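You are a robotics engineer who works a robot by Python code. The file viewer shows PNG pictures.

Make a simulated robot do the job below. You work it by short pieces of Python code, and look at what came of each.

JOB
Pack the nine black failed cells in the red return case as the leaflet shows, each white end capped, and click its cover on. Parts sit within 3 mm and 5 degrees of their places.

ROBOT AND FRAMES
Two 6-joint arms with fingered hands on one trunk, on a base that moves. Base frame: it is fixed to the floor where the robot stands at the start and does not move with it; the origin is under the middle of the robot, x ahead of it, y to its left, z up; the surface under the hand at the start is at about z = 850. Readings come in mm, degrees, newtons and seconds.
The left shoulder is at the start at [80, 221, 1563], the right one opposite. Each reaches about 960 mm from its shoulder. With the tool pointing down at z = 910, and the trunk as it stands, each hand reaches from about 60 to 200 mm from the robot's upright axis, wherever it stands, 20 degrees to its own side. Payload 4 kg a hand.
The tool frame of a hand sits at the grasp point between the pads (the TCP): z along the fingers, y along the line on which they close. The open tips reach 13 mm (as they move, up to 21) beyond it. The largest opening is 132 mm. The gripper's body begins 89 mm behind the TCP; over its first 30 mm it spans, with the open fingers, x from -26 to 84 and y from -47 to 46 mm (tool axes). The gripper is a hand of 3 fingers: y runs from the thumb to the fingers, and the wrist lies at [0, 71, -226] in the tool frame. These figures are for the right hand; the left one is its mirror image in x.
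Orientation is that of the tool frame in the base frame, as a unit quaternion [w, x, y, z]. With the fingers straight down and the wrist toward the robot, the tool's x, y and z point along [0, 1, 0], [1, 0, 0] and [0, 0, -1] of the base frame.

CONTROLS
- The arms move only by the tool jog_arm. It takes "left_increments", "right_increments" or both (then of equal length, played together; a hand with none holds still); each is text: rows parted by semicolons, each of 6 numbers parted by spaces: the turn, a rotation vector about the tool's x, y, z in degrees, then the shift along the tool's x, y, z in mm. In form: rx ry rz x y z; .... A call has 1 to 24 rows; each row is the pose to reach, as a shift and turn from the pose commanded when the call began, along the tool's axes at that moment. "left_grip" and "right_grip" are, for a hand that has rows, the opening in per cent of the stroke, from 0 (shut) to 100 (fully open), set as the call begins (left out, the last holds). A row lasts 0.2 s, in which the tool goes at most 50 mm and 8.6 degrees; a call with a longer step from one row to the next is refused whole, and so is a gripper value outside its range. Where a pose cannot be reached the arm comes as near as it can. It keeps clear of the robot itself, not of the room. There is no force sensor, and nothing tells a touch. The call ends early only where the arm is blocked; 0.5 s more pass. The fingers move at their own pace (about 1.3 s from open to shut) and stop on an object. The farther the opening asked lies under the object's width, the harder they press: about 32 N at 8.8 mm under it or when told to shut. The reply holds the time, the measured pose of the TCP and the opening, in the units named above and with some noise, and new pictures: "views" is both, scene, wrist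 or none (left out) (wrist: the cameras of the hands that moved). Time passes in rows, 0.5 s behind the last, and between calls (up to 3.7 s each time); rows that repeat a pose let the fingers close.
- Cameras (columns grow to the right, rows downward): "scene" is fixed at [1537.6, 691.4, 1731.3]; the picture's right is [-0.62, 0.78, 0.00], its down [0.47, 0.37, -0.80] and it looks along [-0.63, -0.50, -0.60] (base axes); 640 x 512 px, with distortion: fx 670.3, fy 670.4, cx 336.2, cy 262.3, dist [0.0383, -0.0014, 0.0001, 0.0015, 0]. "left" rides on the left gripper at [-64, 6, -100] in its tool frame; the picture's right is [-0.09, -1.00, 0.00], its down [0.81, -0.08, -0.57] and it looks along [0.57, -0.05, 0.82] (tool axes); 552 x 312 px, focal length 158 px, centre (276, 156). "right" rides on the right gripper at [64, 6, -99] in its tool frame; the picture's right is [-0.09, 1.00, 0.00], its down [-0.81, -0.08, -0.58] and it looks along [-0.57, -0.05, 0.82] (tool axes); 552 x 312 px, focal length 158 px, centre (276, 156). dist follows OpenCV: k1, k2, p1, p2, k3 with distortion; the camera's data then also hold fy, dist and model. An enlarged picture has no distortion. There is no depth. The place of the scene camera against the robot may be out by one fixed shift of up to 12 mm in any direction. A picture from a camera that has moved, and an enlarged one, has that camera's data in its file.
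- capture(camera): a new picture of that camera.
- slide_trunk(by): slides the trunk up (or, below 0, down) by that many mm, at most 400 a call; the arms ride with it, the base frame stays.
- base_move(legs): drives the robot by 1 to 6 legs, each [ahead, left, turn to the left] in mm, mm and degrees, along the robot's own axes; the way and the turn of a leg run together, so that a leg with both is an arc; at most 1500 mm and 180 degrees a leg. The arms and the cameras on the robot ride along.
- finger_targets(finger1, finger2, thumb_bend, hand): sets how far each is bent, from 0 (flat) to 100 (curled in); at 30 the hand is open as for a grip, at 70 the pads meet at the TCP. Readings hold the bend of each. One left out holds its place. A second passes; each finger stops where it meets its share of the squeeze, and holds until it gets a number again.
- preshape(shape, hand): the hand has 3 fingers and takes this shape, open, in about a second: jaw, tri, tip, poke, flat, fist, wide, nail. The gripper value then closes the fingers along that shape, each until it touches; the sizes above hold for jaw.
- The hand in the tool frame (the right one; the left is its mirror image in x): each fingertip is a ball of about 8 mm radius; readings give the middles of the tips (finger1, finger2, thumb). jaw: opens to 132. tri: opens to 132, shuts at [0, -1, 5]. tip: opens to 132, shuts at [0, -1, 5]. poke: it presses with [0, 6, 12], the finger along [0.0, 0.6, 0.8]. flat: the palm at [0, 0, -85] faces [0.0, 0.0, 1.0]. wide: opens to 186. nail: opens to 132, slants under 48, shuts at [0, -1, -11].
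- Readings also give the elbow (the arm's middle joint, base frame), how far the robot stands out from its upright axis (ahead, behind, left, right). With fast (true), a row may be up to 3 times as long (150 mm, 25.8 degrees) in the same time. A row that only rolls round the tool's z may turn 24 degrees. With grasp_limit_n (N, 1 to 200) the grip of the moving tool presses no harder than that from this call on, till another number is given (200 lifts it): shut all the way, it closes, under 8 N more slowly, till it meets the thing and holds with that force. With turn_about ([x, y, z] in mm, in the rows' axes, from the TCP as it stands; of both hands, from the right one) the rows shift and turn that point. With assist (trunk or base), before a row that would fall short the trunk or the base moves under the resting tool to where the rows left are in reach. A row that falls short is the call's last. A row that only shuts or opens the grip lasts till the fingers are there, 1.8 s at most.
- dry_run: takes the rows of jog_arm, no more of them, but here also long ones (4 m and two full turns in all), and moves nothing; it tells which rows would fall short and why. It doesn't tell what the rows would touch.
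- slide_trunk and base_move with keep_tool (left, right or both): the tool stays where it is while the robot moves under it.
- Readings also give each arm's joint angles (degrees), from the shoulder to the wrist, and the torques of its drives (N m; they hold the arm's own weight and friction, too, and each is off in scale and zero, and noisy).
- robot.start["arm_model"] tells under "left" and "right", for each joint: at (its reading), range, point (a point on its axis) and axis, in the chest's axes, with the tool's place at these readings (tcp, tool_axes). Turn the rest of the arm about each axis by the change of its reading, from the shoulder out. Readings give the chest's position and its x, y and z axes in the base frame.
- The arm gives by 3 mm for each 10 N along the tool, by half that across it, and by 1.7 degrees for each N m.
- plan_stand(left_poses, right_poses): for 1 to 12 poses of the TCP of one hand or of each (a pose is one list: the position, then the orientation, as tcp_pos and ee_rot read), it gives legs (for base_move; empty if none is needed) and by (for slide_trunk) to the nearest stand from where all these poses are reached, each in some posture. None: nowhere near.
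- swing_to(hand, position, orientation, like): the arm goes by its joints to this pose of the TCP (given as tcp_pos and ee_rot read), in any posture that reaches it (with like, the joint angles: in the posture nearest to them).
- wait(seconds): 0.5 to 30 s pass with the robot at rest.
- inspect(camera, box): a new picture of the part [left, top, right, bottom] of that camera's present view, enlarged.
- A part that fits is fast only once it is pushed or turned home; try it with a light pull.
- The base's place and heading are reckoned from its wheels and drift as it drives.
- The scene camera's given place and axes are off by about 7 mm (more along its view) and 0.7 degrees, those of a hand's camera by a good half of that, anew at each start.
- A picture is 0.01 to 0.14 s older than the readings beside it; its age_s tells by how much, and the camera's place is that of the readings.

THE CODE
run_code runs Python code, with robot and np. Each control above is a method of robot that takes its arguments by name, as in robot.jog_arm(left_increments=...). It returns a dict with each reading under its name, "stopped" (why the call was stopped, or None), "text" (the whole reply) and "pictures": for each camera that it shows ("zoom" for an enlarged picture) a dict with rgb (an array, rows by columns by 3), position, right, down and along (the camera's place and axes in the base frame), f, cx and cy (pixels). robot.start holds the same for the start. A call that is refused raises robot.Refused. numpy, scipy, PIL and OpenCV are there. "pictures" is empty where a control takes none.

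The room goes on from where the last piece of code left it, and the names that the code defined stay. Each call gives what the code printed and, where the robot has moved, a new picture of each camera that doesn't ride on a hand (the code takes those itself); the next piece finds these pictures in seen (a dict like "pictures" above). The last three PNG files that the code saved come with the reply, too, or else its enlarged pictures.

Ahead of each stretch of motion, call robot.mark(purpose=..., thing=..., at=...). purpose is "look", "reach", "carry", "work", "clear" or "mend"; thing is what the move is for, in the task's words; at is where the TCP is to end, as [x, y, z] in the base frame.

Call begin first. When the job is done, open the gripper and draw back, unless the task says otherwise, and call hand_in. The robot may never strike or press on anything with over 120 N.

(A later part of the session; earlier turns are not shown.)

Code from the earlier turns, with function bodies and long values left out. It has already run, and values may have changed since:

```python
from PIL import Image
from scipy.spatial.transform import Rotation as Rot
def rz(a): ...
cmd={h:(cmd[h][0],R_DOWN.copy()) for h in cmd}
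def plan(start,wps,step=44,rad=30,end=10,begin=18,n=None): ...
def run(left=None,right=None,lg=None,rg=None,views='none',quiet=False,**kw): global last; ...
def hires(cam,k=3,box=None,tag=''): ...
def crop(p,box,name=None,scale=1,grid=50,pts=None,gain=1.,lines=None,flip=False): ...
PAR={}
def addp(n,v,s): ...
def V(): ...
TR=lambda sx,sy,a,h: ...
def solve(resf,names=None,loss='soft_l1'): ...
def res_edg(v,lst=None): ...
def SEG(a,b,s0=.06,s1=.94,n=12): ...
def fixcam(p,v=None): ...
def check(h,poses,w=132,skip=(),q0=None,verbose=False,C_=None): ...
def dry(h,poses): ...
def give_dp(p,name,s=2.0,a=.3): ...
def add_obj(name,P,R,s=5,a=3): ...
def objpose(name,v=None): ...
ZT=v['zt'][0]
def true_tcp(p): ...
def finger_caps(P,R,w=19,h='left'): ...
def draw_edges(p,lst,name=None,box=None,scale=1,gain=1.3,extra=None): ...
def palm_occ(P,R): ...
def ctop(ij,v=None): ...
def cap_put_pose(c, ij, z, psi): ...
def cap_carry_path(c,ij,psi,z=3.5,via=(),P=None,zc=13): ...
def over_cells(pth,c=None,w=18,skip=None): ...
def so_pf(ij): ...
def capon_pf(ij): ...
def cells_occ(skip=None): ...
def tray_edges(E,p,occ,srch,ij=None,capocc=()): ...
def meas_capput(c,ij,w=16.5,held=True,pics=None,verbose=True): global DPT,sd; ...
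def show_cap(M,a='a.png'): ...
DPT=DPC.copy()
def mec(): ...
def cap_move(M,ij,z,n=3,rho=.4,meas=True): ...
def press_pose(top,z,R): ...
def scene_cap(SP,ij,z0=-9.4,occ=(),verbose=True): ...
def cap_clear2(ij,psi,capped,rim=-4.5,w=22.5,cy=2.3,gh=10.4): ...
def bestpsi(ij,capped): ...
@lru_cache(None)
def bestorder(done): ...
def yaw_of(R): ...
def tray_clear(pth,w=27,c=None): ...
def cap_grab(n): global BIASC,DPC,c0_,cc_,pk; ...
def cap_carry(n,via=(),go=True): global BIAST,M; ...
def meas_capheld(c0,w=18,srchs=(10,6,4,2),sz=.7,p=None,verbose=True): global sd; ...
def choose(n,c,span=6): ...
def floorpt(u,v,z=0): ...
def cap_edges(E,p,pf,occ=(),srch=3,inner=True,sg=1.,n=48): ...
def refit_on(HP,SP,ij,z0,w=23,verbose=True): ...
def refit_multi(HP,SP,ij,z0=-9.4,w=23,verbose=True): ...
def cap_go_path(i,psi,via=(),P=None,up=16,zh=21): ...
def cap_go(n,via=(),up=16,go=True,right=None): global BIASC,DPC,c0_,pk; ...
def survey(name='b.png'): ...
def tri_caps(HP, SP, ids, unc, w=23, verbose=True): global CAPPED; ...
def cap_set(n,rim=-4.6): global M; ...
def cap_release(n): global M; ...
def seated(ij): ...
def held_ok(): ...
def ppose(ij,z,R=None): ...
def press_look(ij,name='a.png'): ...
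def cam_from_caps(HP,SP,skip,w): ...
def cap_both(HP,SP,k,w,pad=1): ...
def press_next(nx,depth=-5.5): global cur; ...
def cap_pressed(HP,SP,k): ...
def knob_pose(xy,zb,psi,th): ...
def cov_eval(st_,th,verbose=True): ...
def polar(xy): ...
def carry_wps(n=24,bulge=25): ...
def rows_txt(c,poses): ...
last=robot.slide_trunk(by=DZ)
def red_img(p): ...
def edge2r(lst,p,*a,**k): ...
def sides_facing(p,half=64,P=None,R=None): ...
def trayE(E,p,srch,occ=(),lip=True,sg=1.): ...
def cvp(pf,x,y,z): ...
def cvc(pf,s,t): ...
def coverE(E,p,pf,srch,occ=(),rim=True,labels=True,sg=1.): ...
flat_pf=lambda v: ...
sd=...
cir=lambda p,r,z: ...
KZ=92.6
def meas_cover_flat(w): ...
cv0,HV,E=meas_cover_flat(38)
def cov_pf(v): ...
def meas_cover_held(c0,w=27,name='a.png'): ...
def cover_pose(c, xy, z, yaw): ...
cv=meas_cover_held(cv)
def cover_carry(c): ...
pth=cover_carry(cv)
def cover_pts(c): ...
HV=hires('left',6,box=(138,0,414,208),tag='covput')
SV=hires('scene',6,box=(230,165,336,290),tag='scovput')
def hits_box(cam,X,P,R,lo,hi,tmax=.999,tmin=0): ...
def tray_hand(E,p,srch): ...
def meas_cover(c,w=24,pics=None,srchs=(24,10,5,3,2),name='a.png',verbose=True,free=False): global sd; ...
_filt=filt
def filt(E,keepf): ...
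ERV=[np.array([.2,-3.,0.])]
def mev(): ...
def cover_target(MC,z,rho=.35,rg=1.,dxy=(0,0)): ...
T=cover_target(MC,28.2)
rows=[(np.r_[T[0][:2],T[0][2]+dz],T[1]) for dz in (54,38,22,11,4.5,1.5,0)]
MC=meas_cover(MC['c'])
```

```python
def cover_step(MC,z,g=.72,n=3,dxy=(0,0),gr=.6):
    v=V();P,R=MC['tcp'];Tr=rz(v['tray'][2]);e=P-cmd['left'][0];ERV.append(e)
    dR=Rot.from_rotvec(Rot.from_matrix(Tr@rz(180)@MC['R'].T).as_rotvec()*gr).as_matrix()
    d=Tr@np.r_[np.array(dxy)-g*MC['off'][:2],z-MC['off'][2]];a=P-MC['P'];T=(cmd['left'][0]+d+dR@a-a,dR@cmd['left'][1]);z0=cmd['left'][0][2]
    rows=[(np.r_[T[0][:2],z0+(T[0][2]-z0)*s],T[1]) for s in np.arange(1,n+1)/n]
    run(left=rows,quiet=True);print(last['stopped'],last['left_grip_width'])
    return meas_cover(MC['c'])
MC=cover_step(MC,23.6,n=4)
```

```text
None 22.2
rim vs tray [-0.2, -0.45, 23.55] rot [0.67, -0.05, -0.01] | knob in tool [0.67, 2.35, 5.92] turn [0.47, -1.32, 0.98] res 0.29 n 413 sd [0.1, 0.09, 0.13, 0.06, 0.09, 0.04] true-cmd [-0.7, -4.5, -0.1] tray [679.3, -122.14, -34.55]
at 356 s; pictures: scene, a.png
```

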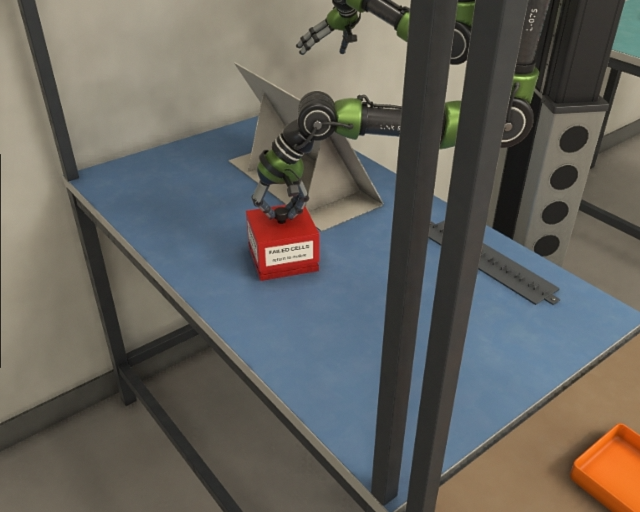

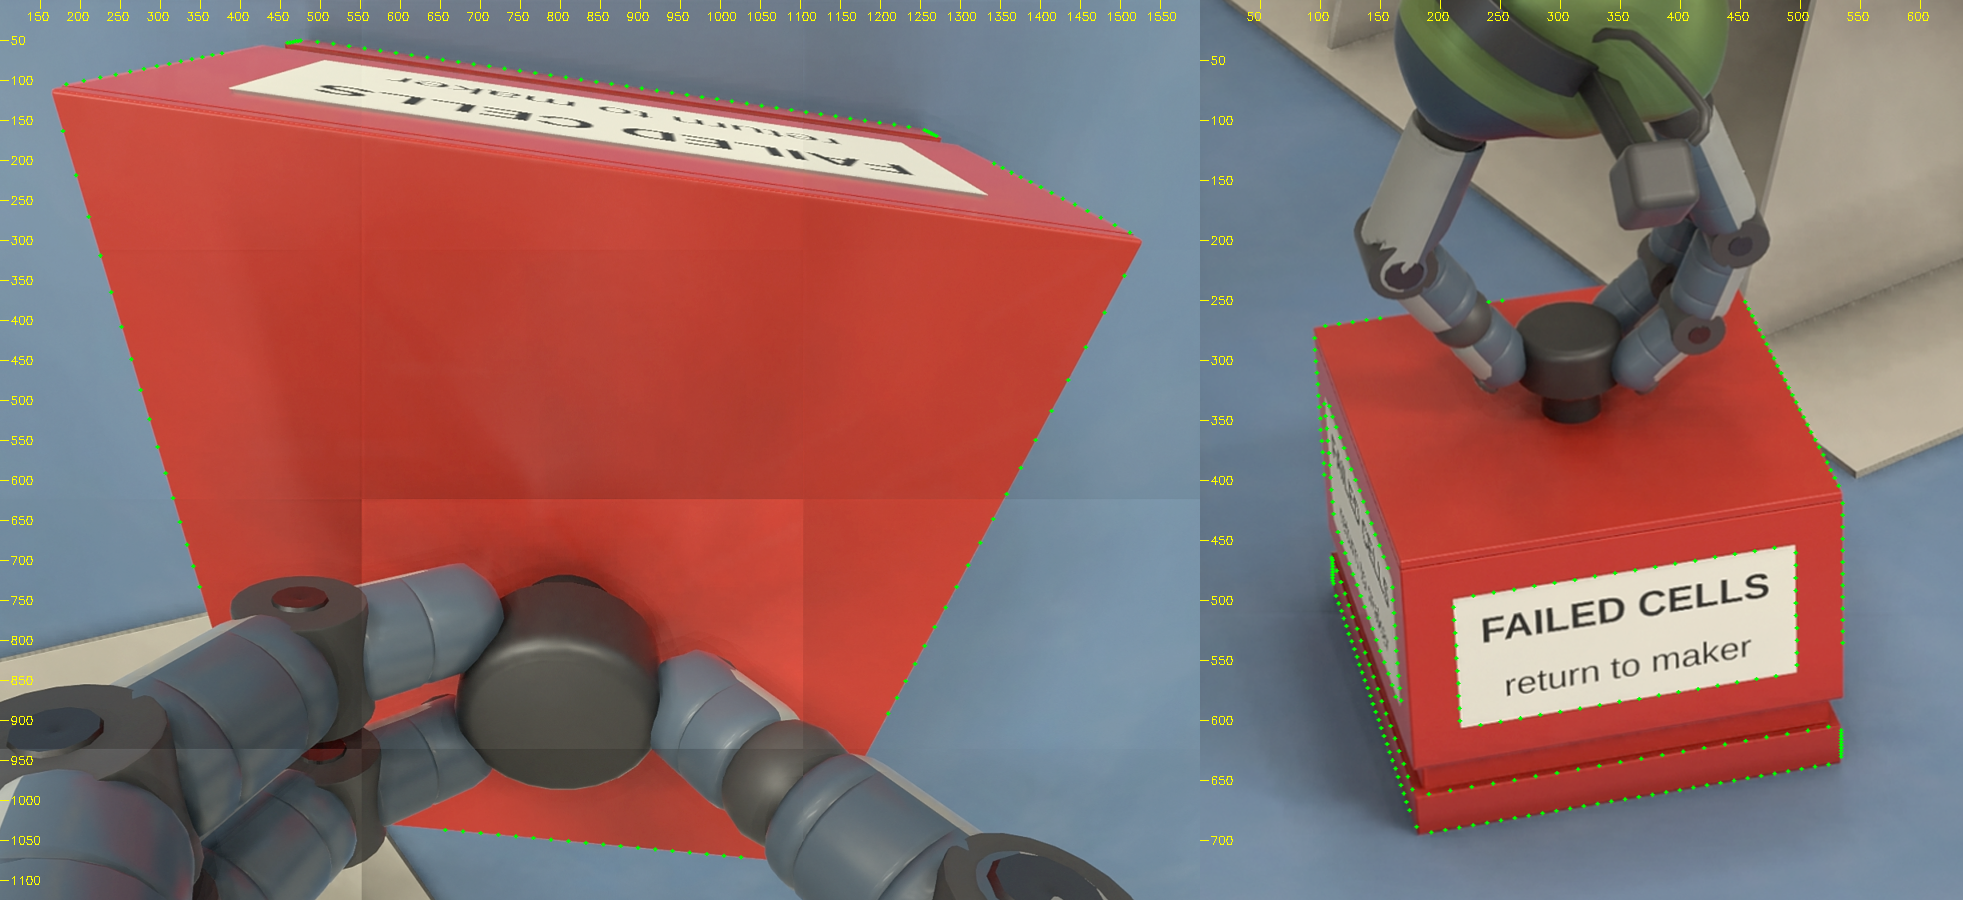

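```python
def cover_push(MC,dz,g=.7,n=3,**kw):
    v=V();Tr=rz(v['tray'][2]);k=MC['P']+MC['R'][:,2]*KZ-np.r_[v['tray'][:2],ZT];d=np.r_[-g*k[:2],dz];T=(cmd['left'][0]+d,cmd['left'][1]);z0=cmd['left'][0][2]
    rows=[(np.r_[T[0][:2],z0+dz*s],T[1]) for s in np.arange(1,n+1)/n]
    run(left=rows,quiet=True,**kw);print('moved',np.round(d,1),last['stopped'],last['left_grip_width'],last['left_joint torques'])
    return meas_cover(MC['c'])
robot.mark(purpose='work',thing='cover',at=list(map(float,cmd['left'][0]+[0,0,-9.5])))
print(last['left_joint torques'])
MC=cover_push(MC,-10,n=4)
```

```text
[-1.0, 7.25, 0.05, 6.95, -0.08, 0.96, 0.21]
moved [  0.8   0.8 -10. ] None 22.3 [0.04, 5.04, -0.04, 5.14, -0.25, 0.52, 0.02]
rim vs tray [0.0, 0.34, 15.51] rot [-0.01, 0.0, -0.01] | knob in tool [0.77, 2.33, 5.61] turn [0.36, -0.69, 0.96] res 0.30 n 373 sd [0.1, 0.09, 0.13, 0.07, 0.09, 0.04] true-cmd [-0.1, -3.7, 1.6] tray [679.36, -122.03, -34.53]
at 357 s; pictures: scene, a.png
```

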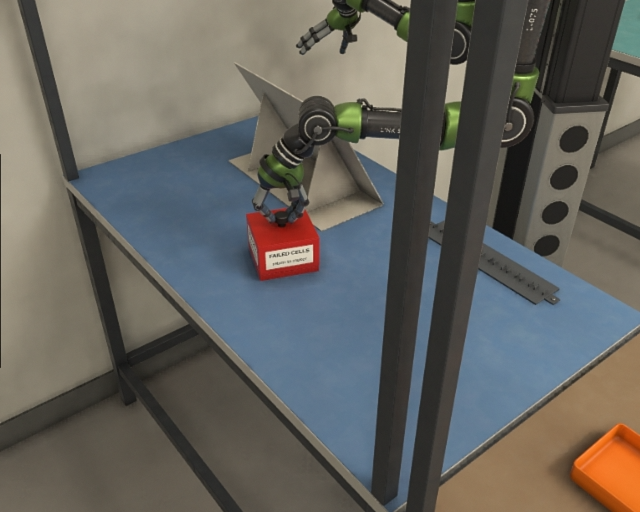

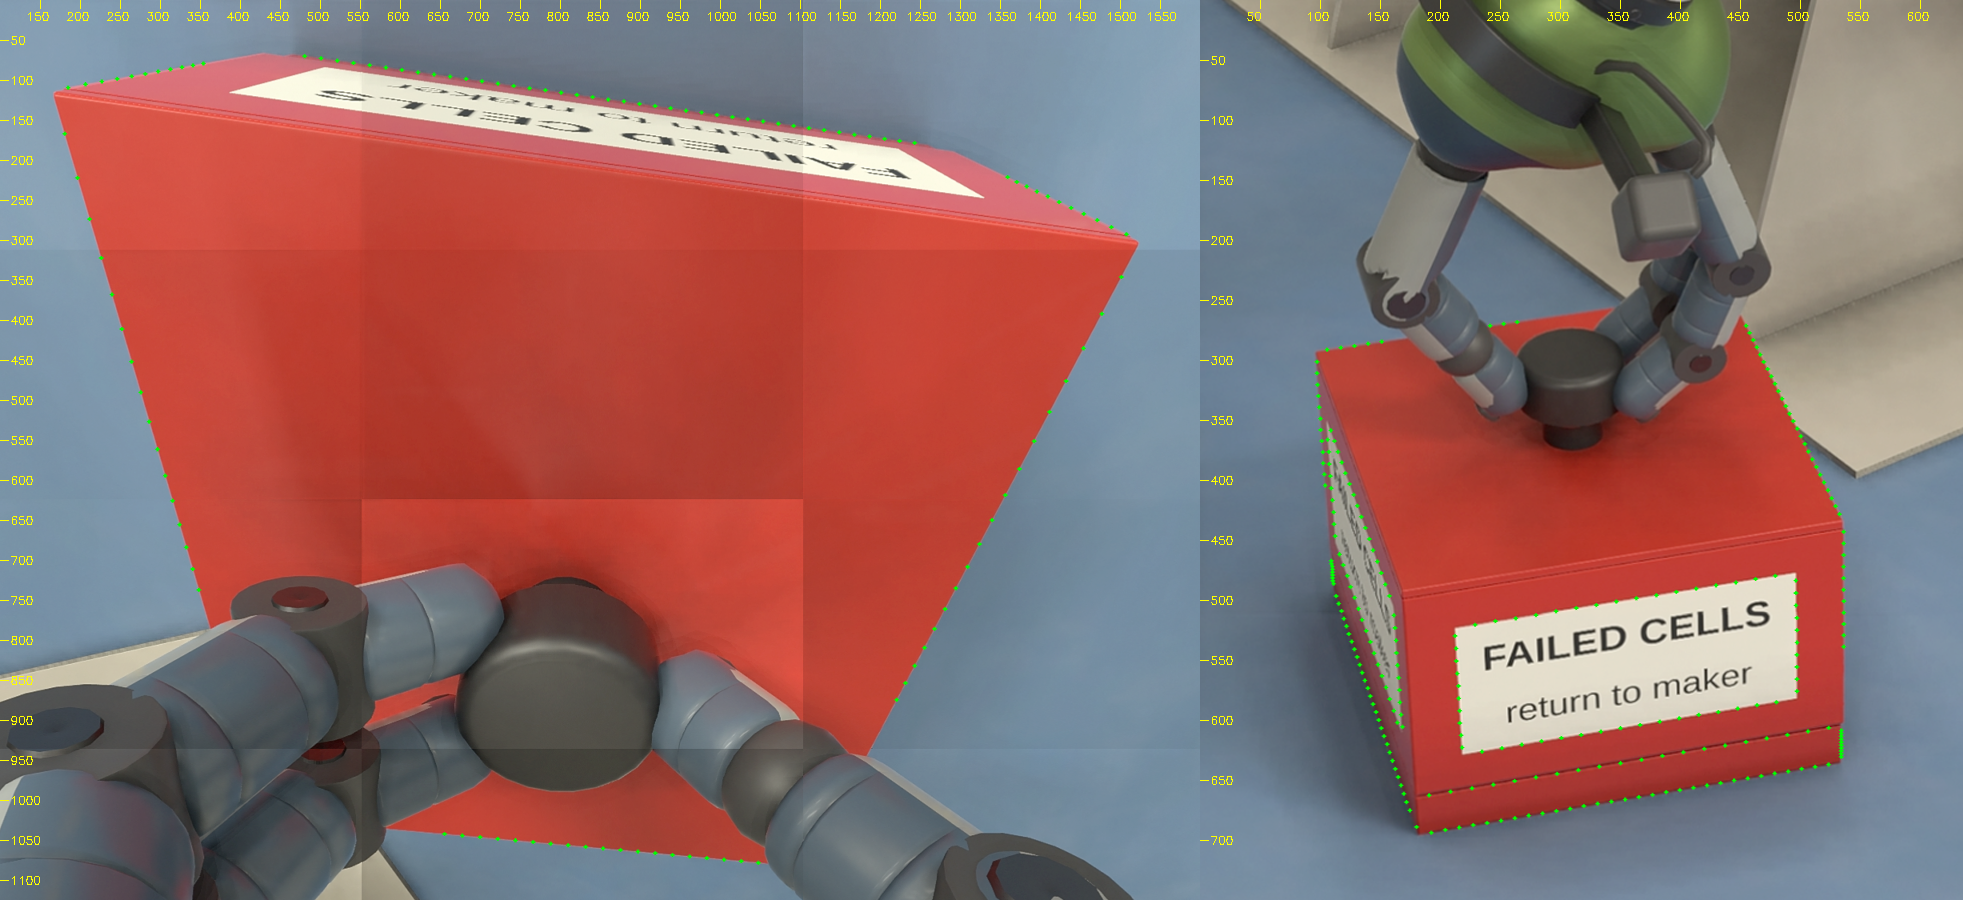

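```python
S_before=MC['SV'];P0,R0_=cmd['left'];Z_NEUT=P0[2]+1.6
run(left=[(P0+[0,0,-z],R0_) for z in (1.5,3.5,5.5)],lg=0,grasp_limit_n=28,quiet=True);print(last['stopped'],last['left_grip_width'],last['left_joint torques'])
MC=meas_cover(MC['c'],name=None)
def seam(a,b,name='a.png'): Image.fromarray(np.hstack([crop(p,(400,540,560,680),None,scale=5,gain=1.5,grid=20) for p in (a,b)])).save(name)
seam(S_before,MC['SV'])
```

```text
None 23.4 [0.7, 2.64, 0.01, 2.98, -0.65, 0.08, -0.13]
rim vs tray [0.1, 0.29, 15.35] rot [-0.04, 0.02, -0.01] | knob in tool [0.93, 2.53, 4.8] turn [0.17, -0.68, 0.95] res 0.31 n 372 sd [0.1, 0.09, 0.13, 0.07, 0.09, 0.04] true-cmd [0.2, -3.9, 6.1] tray [679.37, -122.04, -34.53]
at 358 s; pictures: scene, a.png
```

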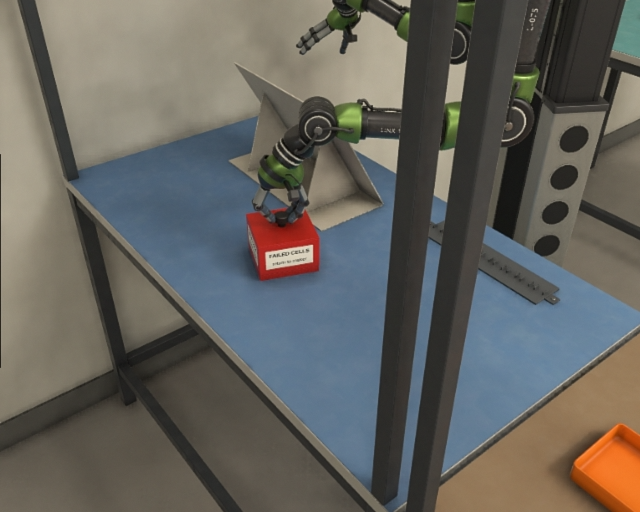

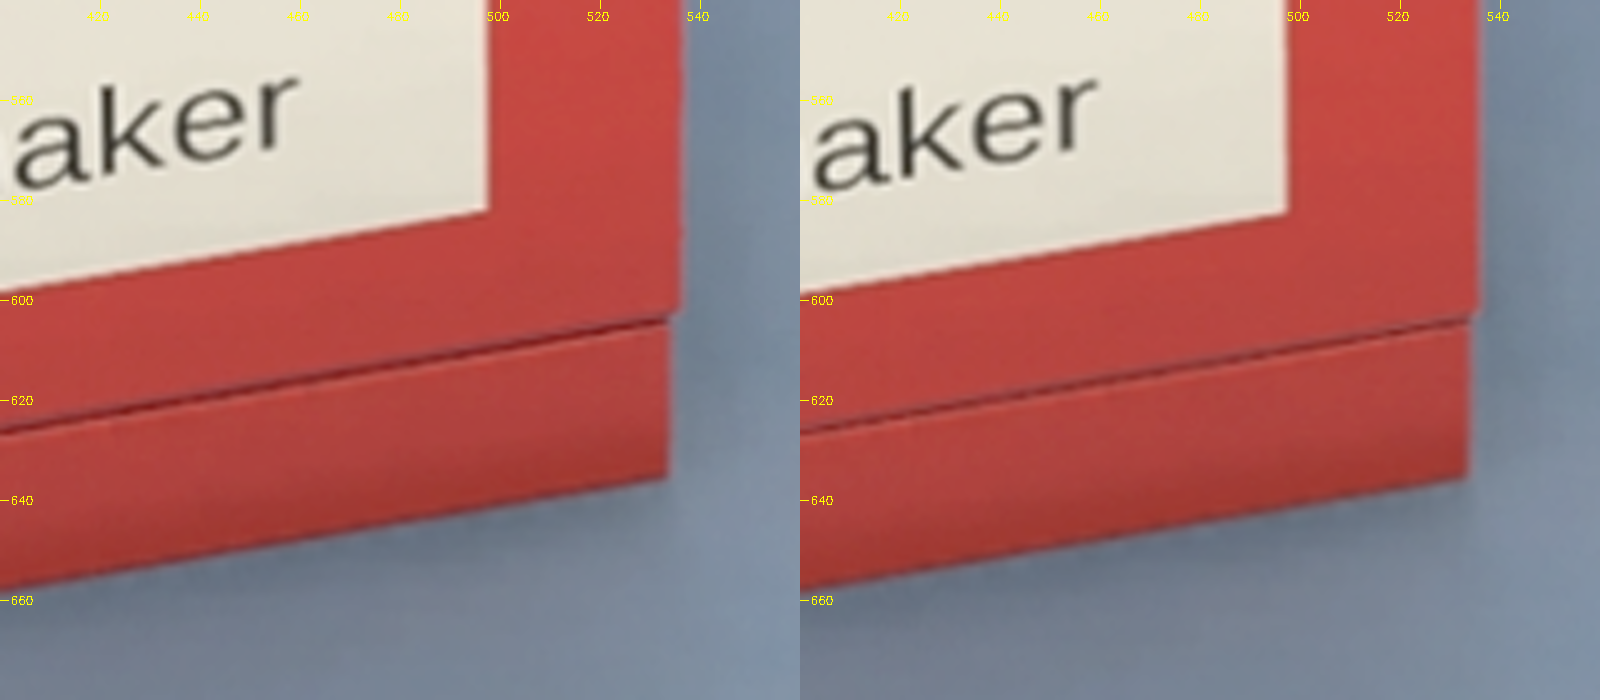

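```python
P0,R0_=cmd['left']
run(left=[(P0+[0,0,-z],R0_) for z in (2.5,5)],quiet=True);print(last['stopped'],last['left_grip_width'],last['left_joint torques'])
MC=meas_cover(MC['c'],name=None);seam(S_before,MC['SV'])
```

```text
None 23.7 [0.97, 1.06, 0.01, 1.38, -1.09, -0.14, -0.29]
rim vs tray [0.23, -0.04, 14.39] rot [-0.04, -0.02, -0.01] | knob in tool [1.07, 2.78, 4.32] turn [0.09, -0.87, 0.94] res 0.33 n 376 sd [0.1, 0.09, 0.13, 0.07, 0.09, 0.04] true-cmd [0.2, -4.3, 9.7] tray [679.31, -122.09, -34.51]
at 358 s; pictures: scene, a.png
```

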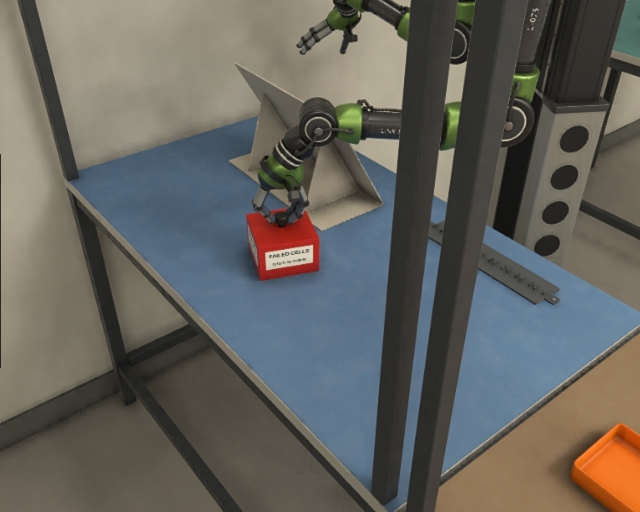

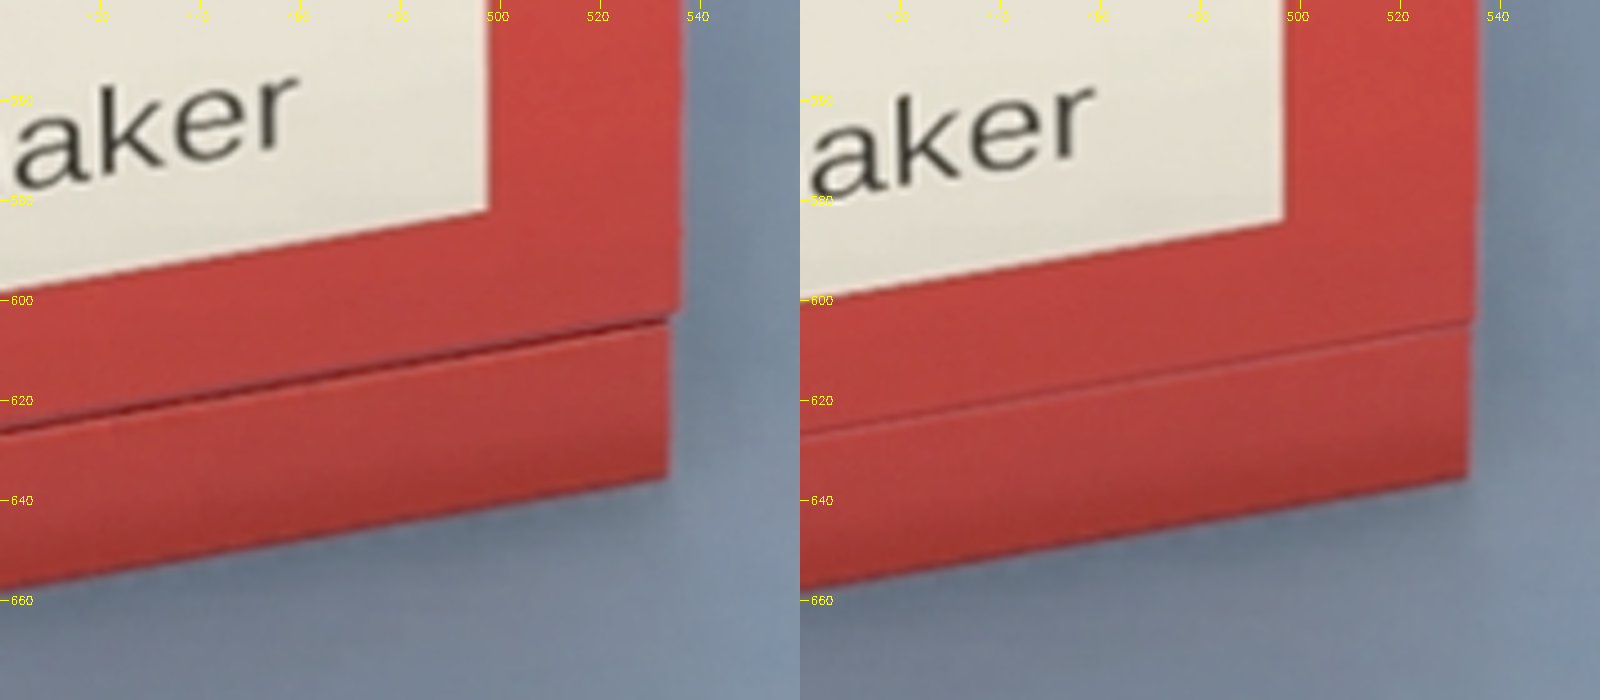

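```python
S_shut=MC['SV'];P0,R0_=cmd['left']
run(left=[(P0+[0,0,z],R0_) for z in (4,8,11,13.3)],quiet=True);print(last['stopped'],last['left_grip_width'],last['left_joint torques'])
MC2=meas_cover(MC['c'],name=None)
Image.fromarray(np.vstack([np.hstack([crop(p,b,None,scale=5,gain=1.5,grid=20) for p in (S_shut,MC2['SV'])]) for b in ((400,560,560,660),(130,615,290,715))])).save('a.png')
```

```text
None 24.5 [0.01, 8.02, 0.06, 8.96, -0.64, 1.12, 0.08]
rim vs tray [0.2, -0.06, 14.41] rot [-0.01, -0.02, -0.01] | knob in tool [1.0, 3.17, 5.49] turn [0.77, -0.62, 1.02] res 0.32 n 376 sd [0.1, 0.09, 0.13, 0.06, 0.09, 0.04] true-cmd [1.0, -3.8, -2.5] tray [679.72, -121.4, -34.47]
at 360 s; pictures: scene, a.png
```

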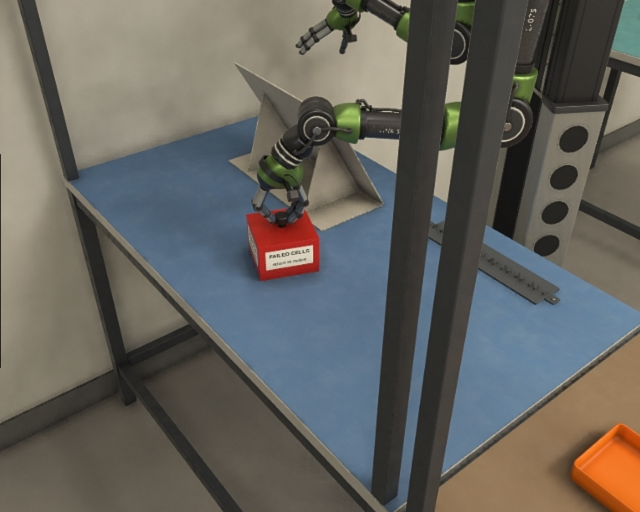

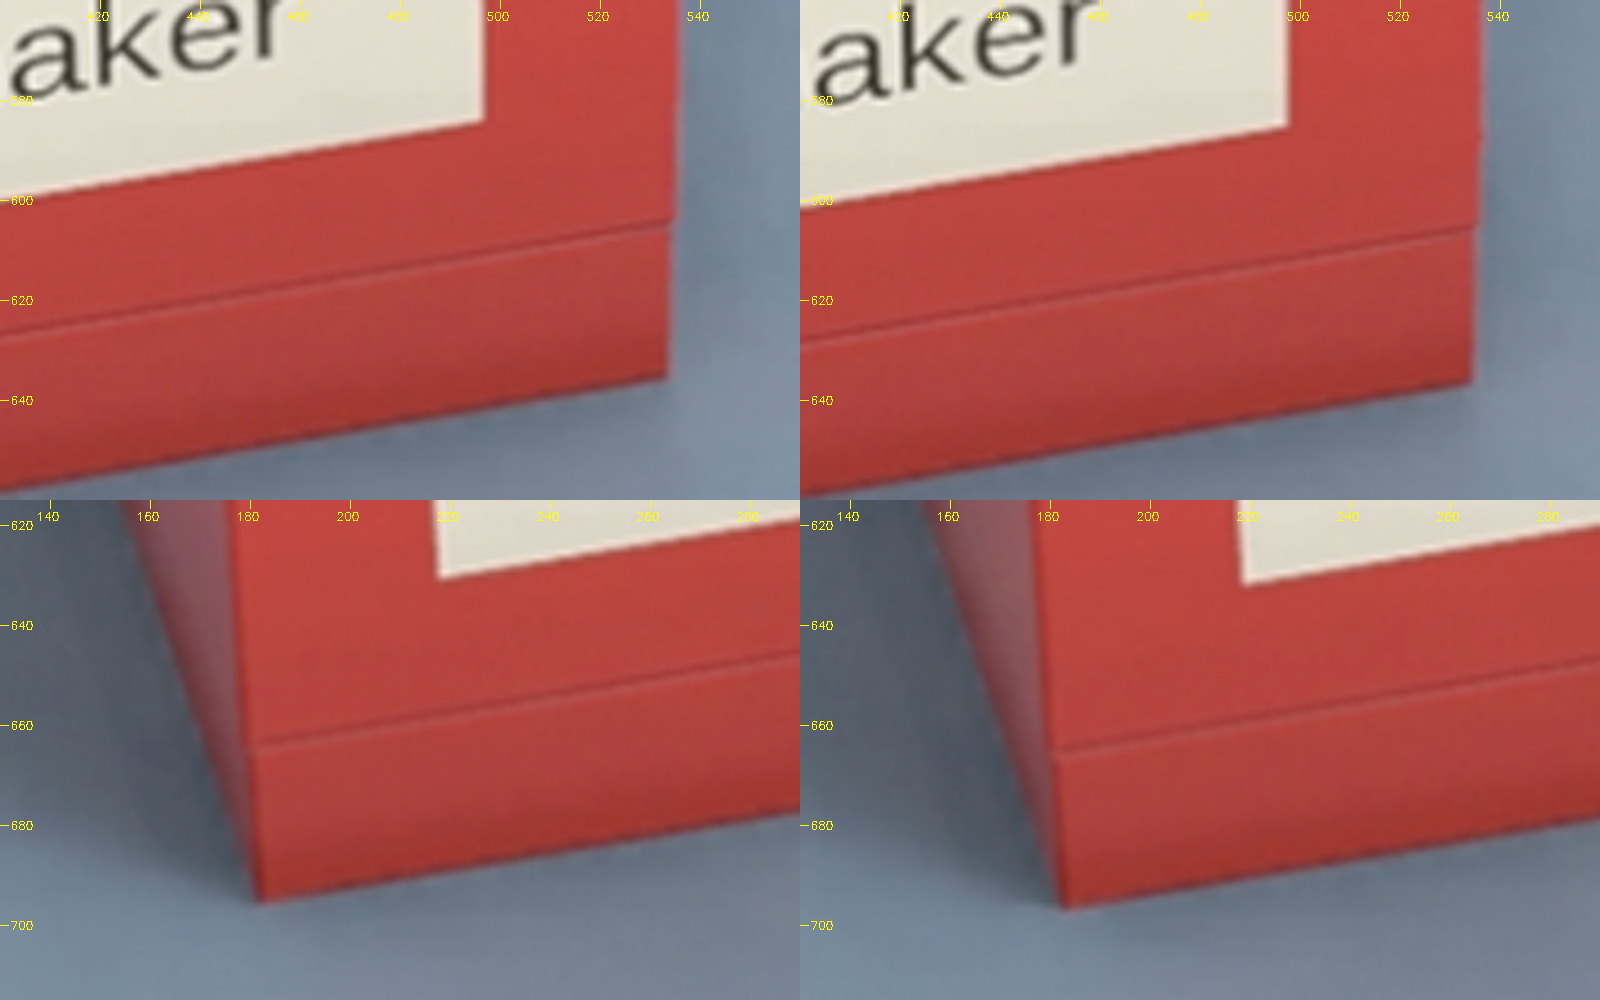

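```python
P0,R0_=cmd['left'];N=(P0+[0,0,-2.3],R0_)
E1=(N[0]+[0,0,45],R0_);E2=(N[0]+[-25,70,125],rz(20)@R0_)
pth=[N]+plan(N,[E1,E2],rad=25,begin=8,end=12)
m,cl,q=check('left',pth,w=60,skip=('tray','cover','knob'))
if dry('left',pth):
    run(left=[N],quiet=True)
    robot.mark(purpose='clear',thing='cover',at=list(map(float,E2[0])))
    run(left=[N],lg=60/1.32,quiet=True);print(last['left_grip_width'])
    run(left=pth[1:])
SF=hires('scene',6,box=(230,175,336,290),tag='final')
v=V();add_obj('covo',MC2['P'],MC2['R'],1.5,1);addp('tray',v['tray'],[1.5,1.5,1]);PAR['covo'][1][2]=.5
for srch in (5,3,2):
    E=[];coverE(E,SF,cov_pf,srch,[(MC2['P']+[0,0,89],MC2['P']+[0,0,97],19)],rim=False);trayE(E,SF,srch,lip=False);solve(lambda v:res_edg(v,E),['covo','tray'])
v=V();Pc,Rc=objpose('covo');Tr=rz(v['tray'][2]);print('rim vs tray',np.round(Tr.T@(Pc-np.r_[v['tray'][:2],ZT]),2).tolist(),np.round(np.degrees(Rot.from_matrix(Tr.T@Rc@rz(180)).as_rotvec()),2).tolist(),v['tray'].round(1).tolist())
crop(SF,(0,0,636,690),'a.png',scale=1.5,gain=1.3,grid=0)
HF=hires('left',3,tag='final');crop(HF,(0,0,1656,936),'b.png',scale=.8,grid=0)
```

```text
rows 7 margins [11, 11, 12, 18, 23, 23, 21] maxdq 8
clear {}
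every row is in reach
58.5
t 363.1 stopped None chest [202.0, 113.9, 1575.8] base [202.9, 116.1, -43.2]
left [ 657.   -49.8 1089.2] err [-0.6 -1.9  1.5] [-0.1 -0.  -0. ] w 58.6 q [-5.7, -11.6, 0.0, 126.8, -15.3, -77.8, -143.0]
rim vs tray [0.24, 0.52, 14.65] [0.07, -0.02, -0.0] [679.7, -121.5, -34.5]
at 363 s; pictures: scene, a.png, b.png
```

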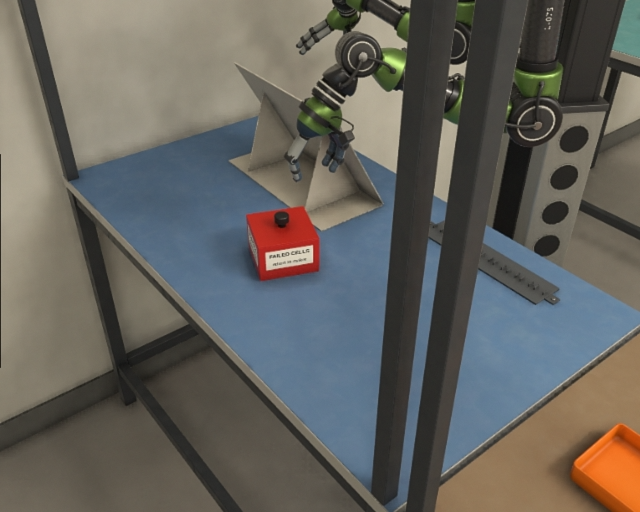

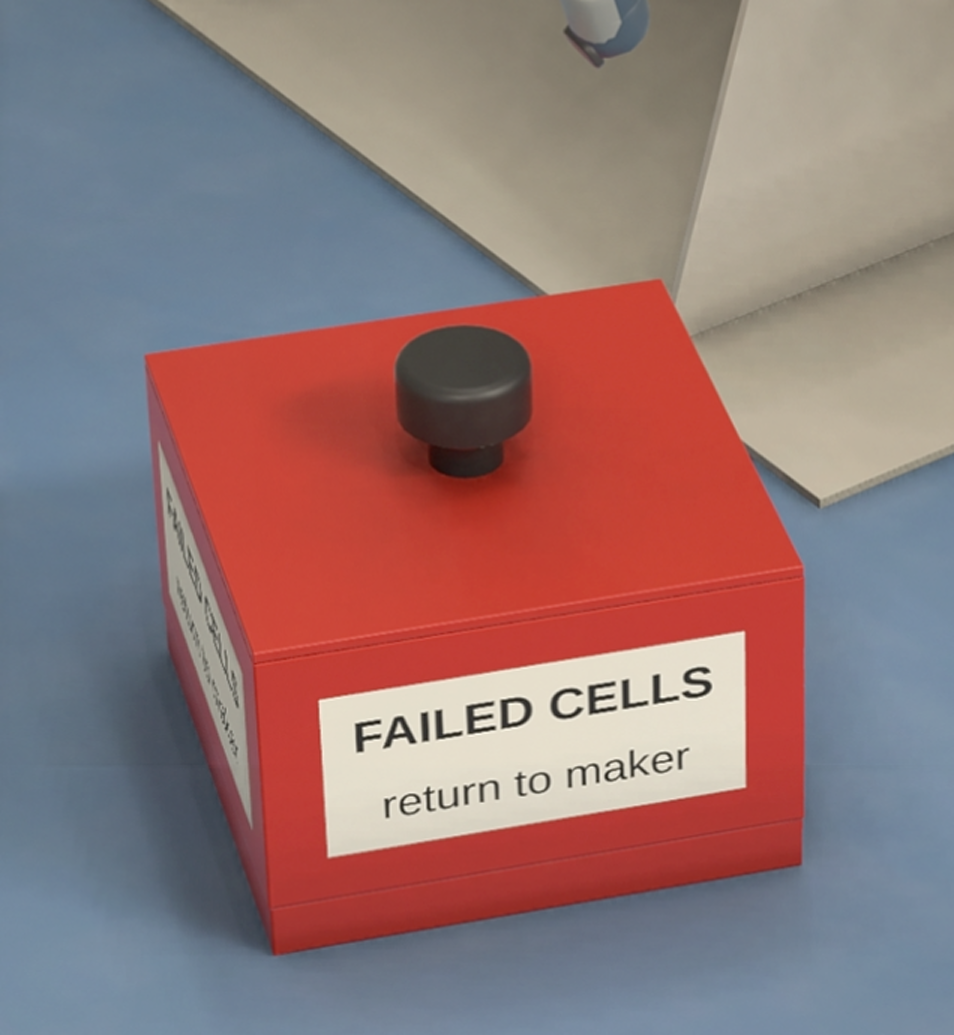

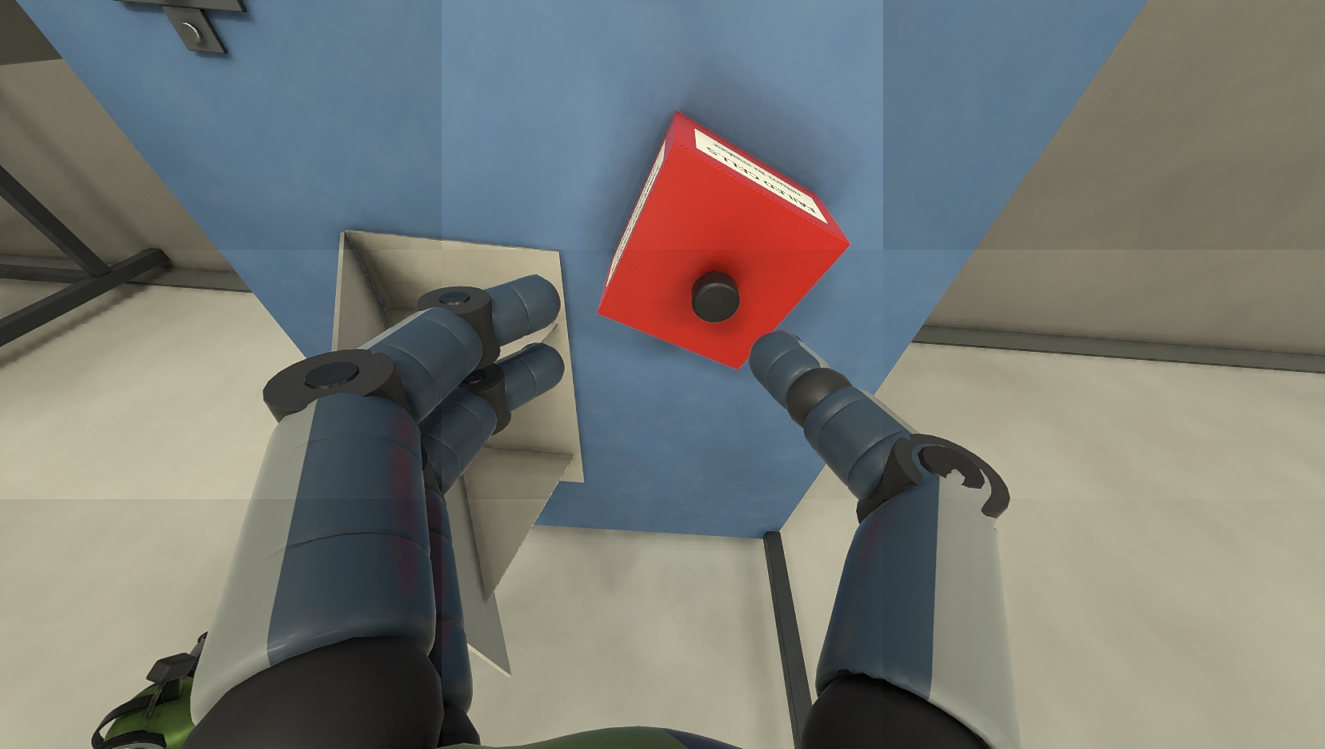

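Request:
hand_in()

```text
Handed in.
```

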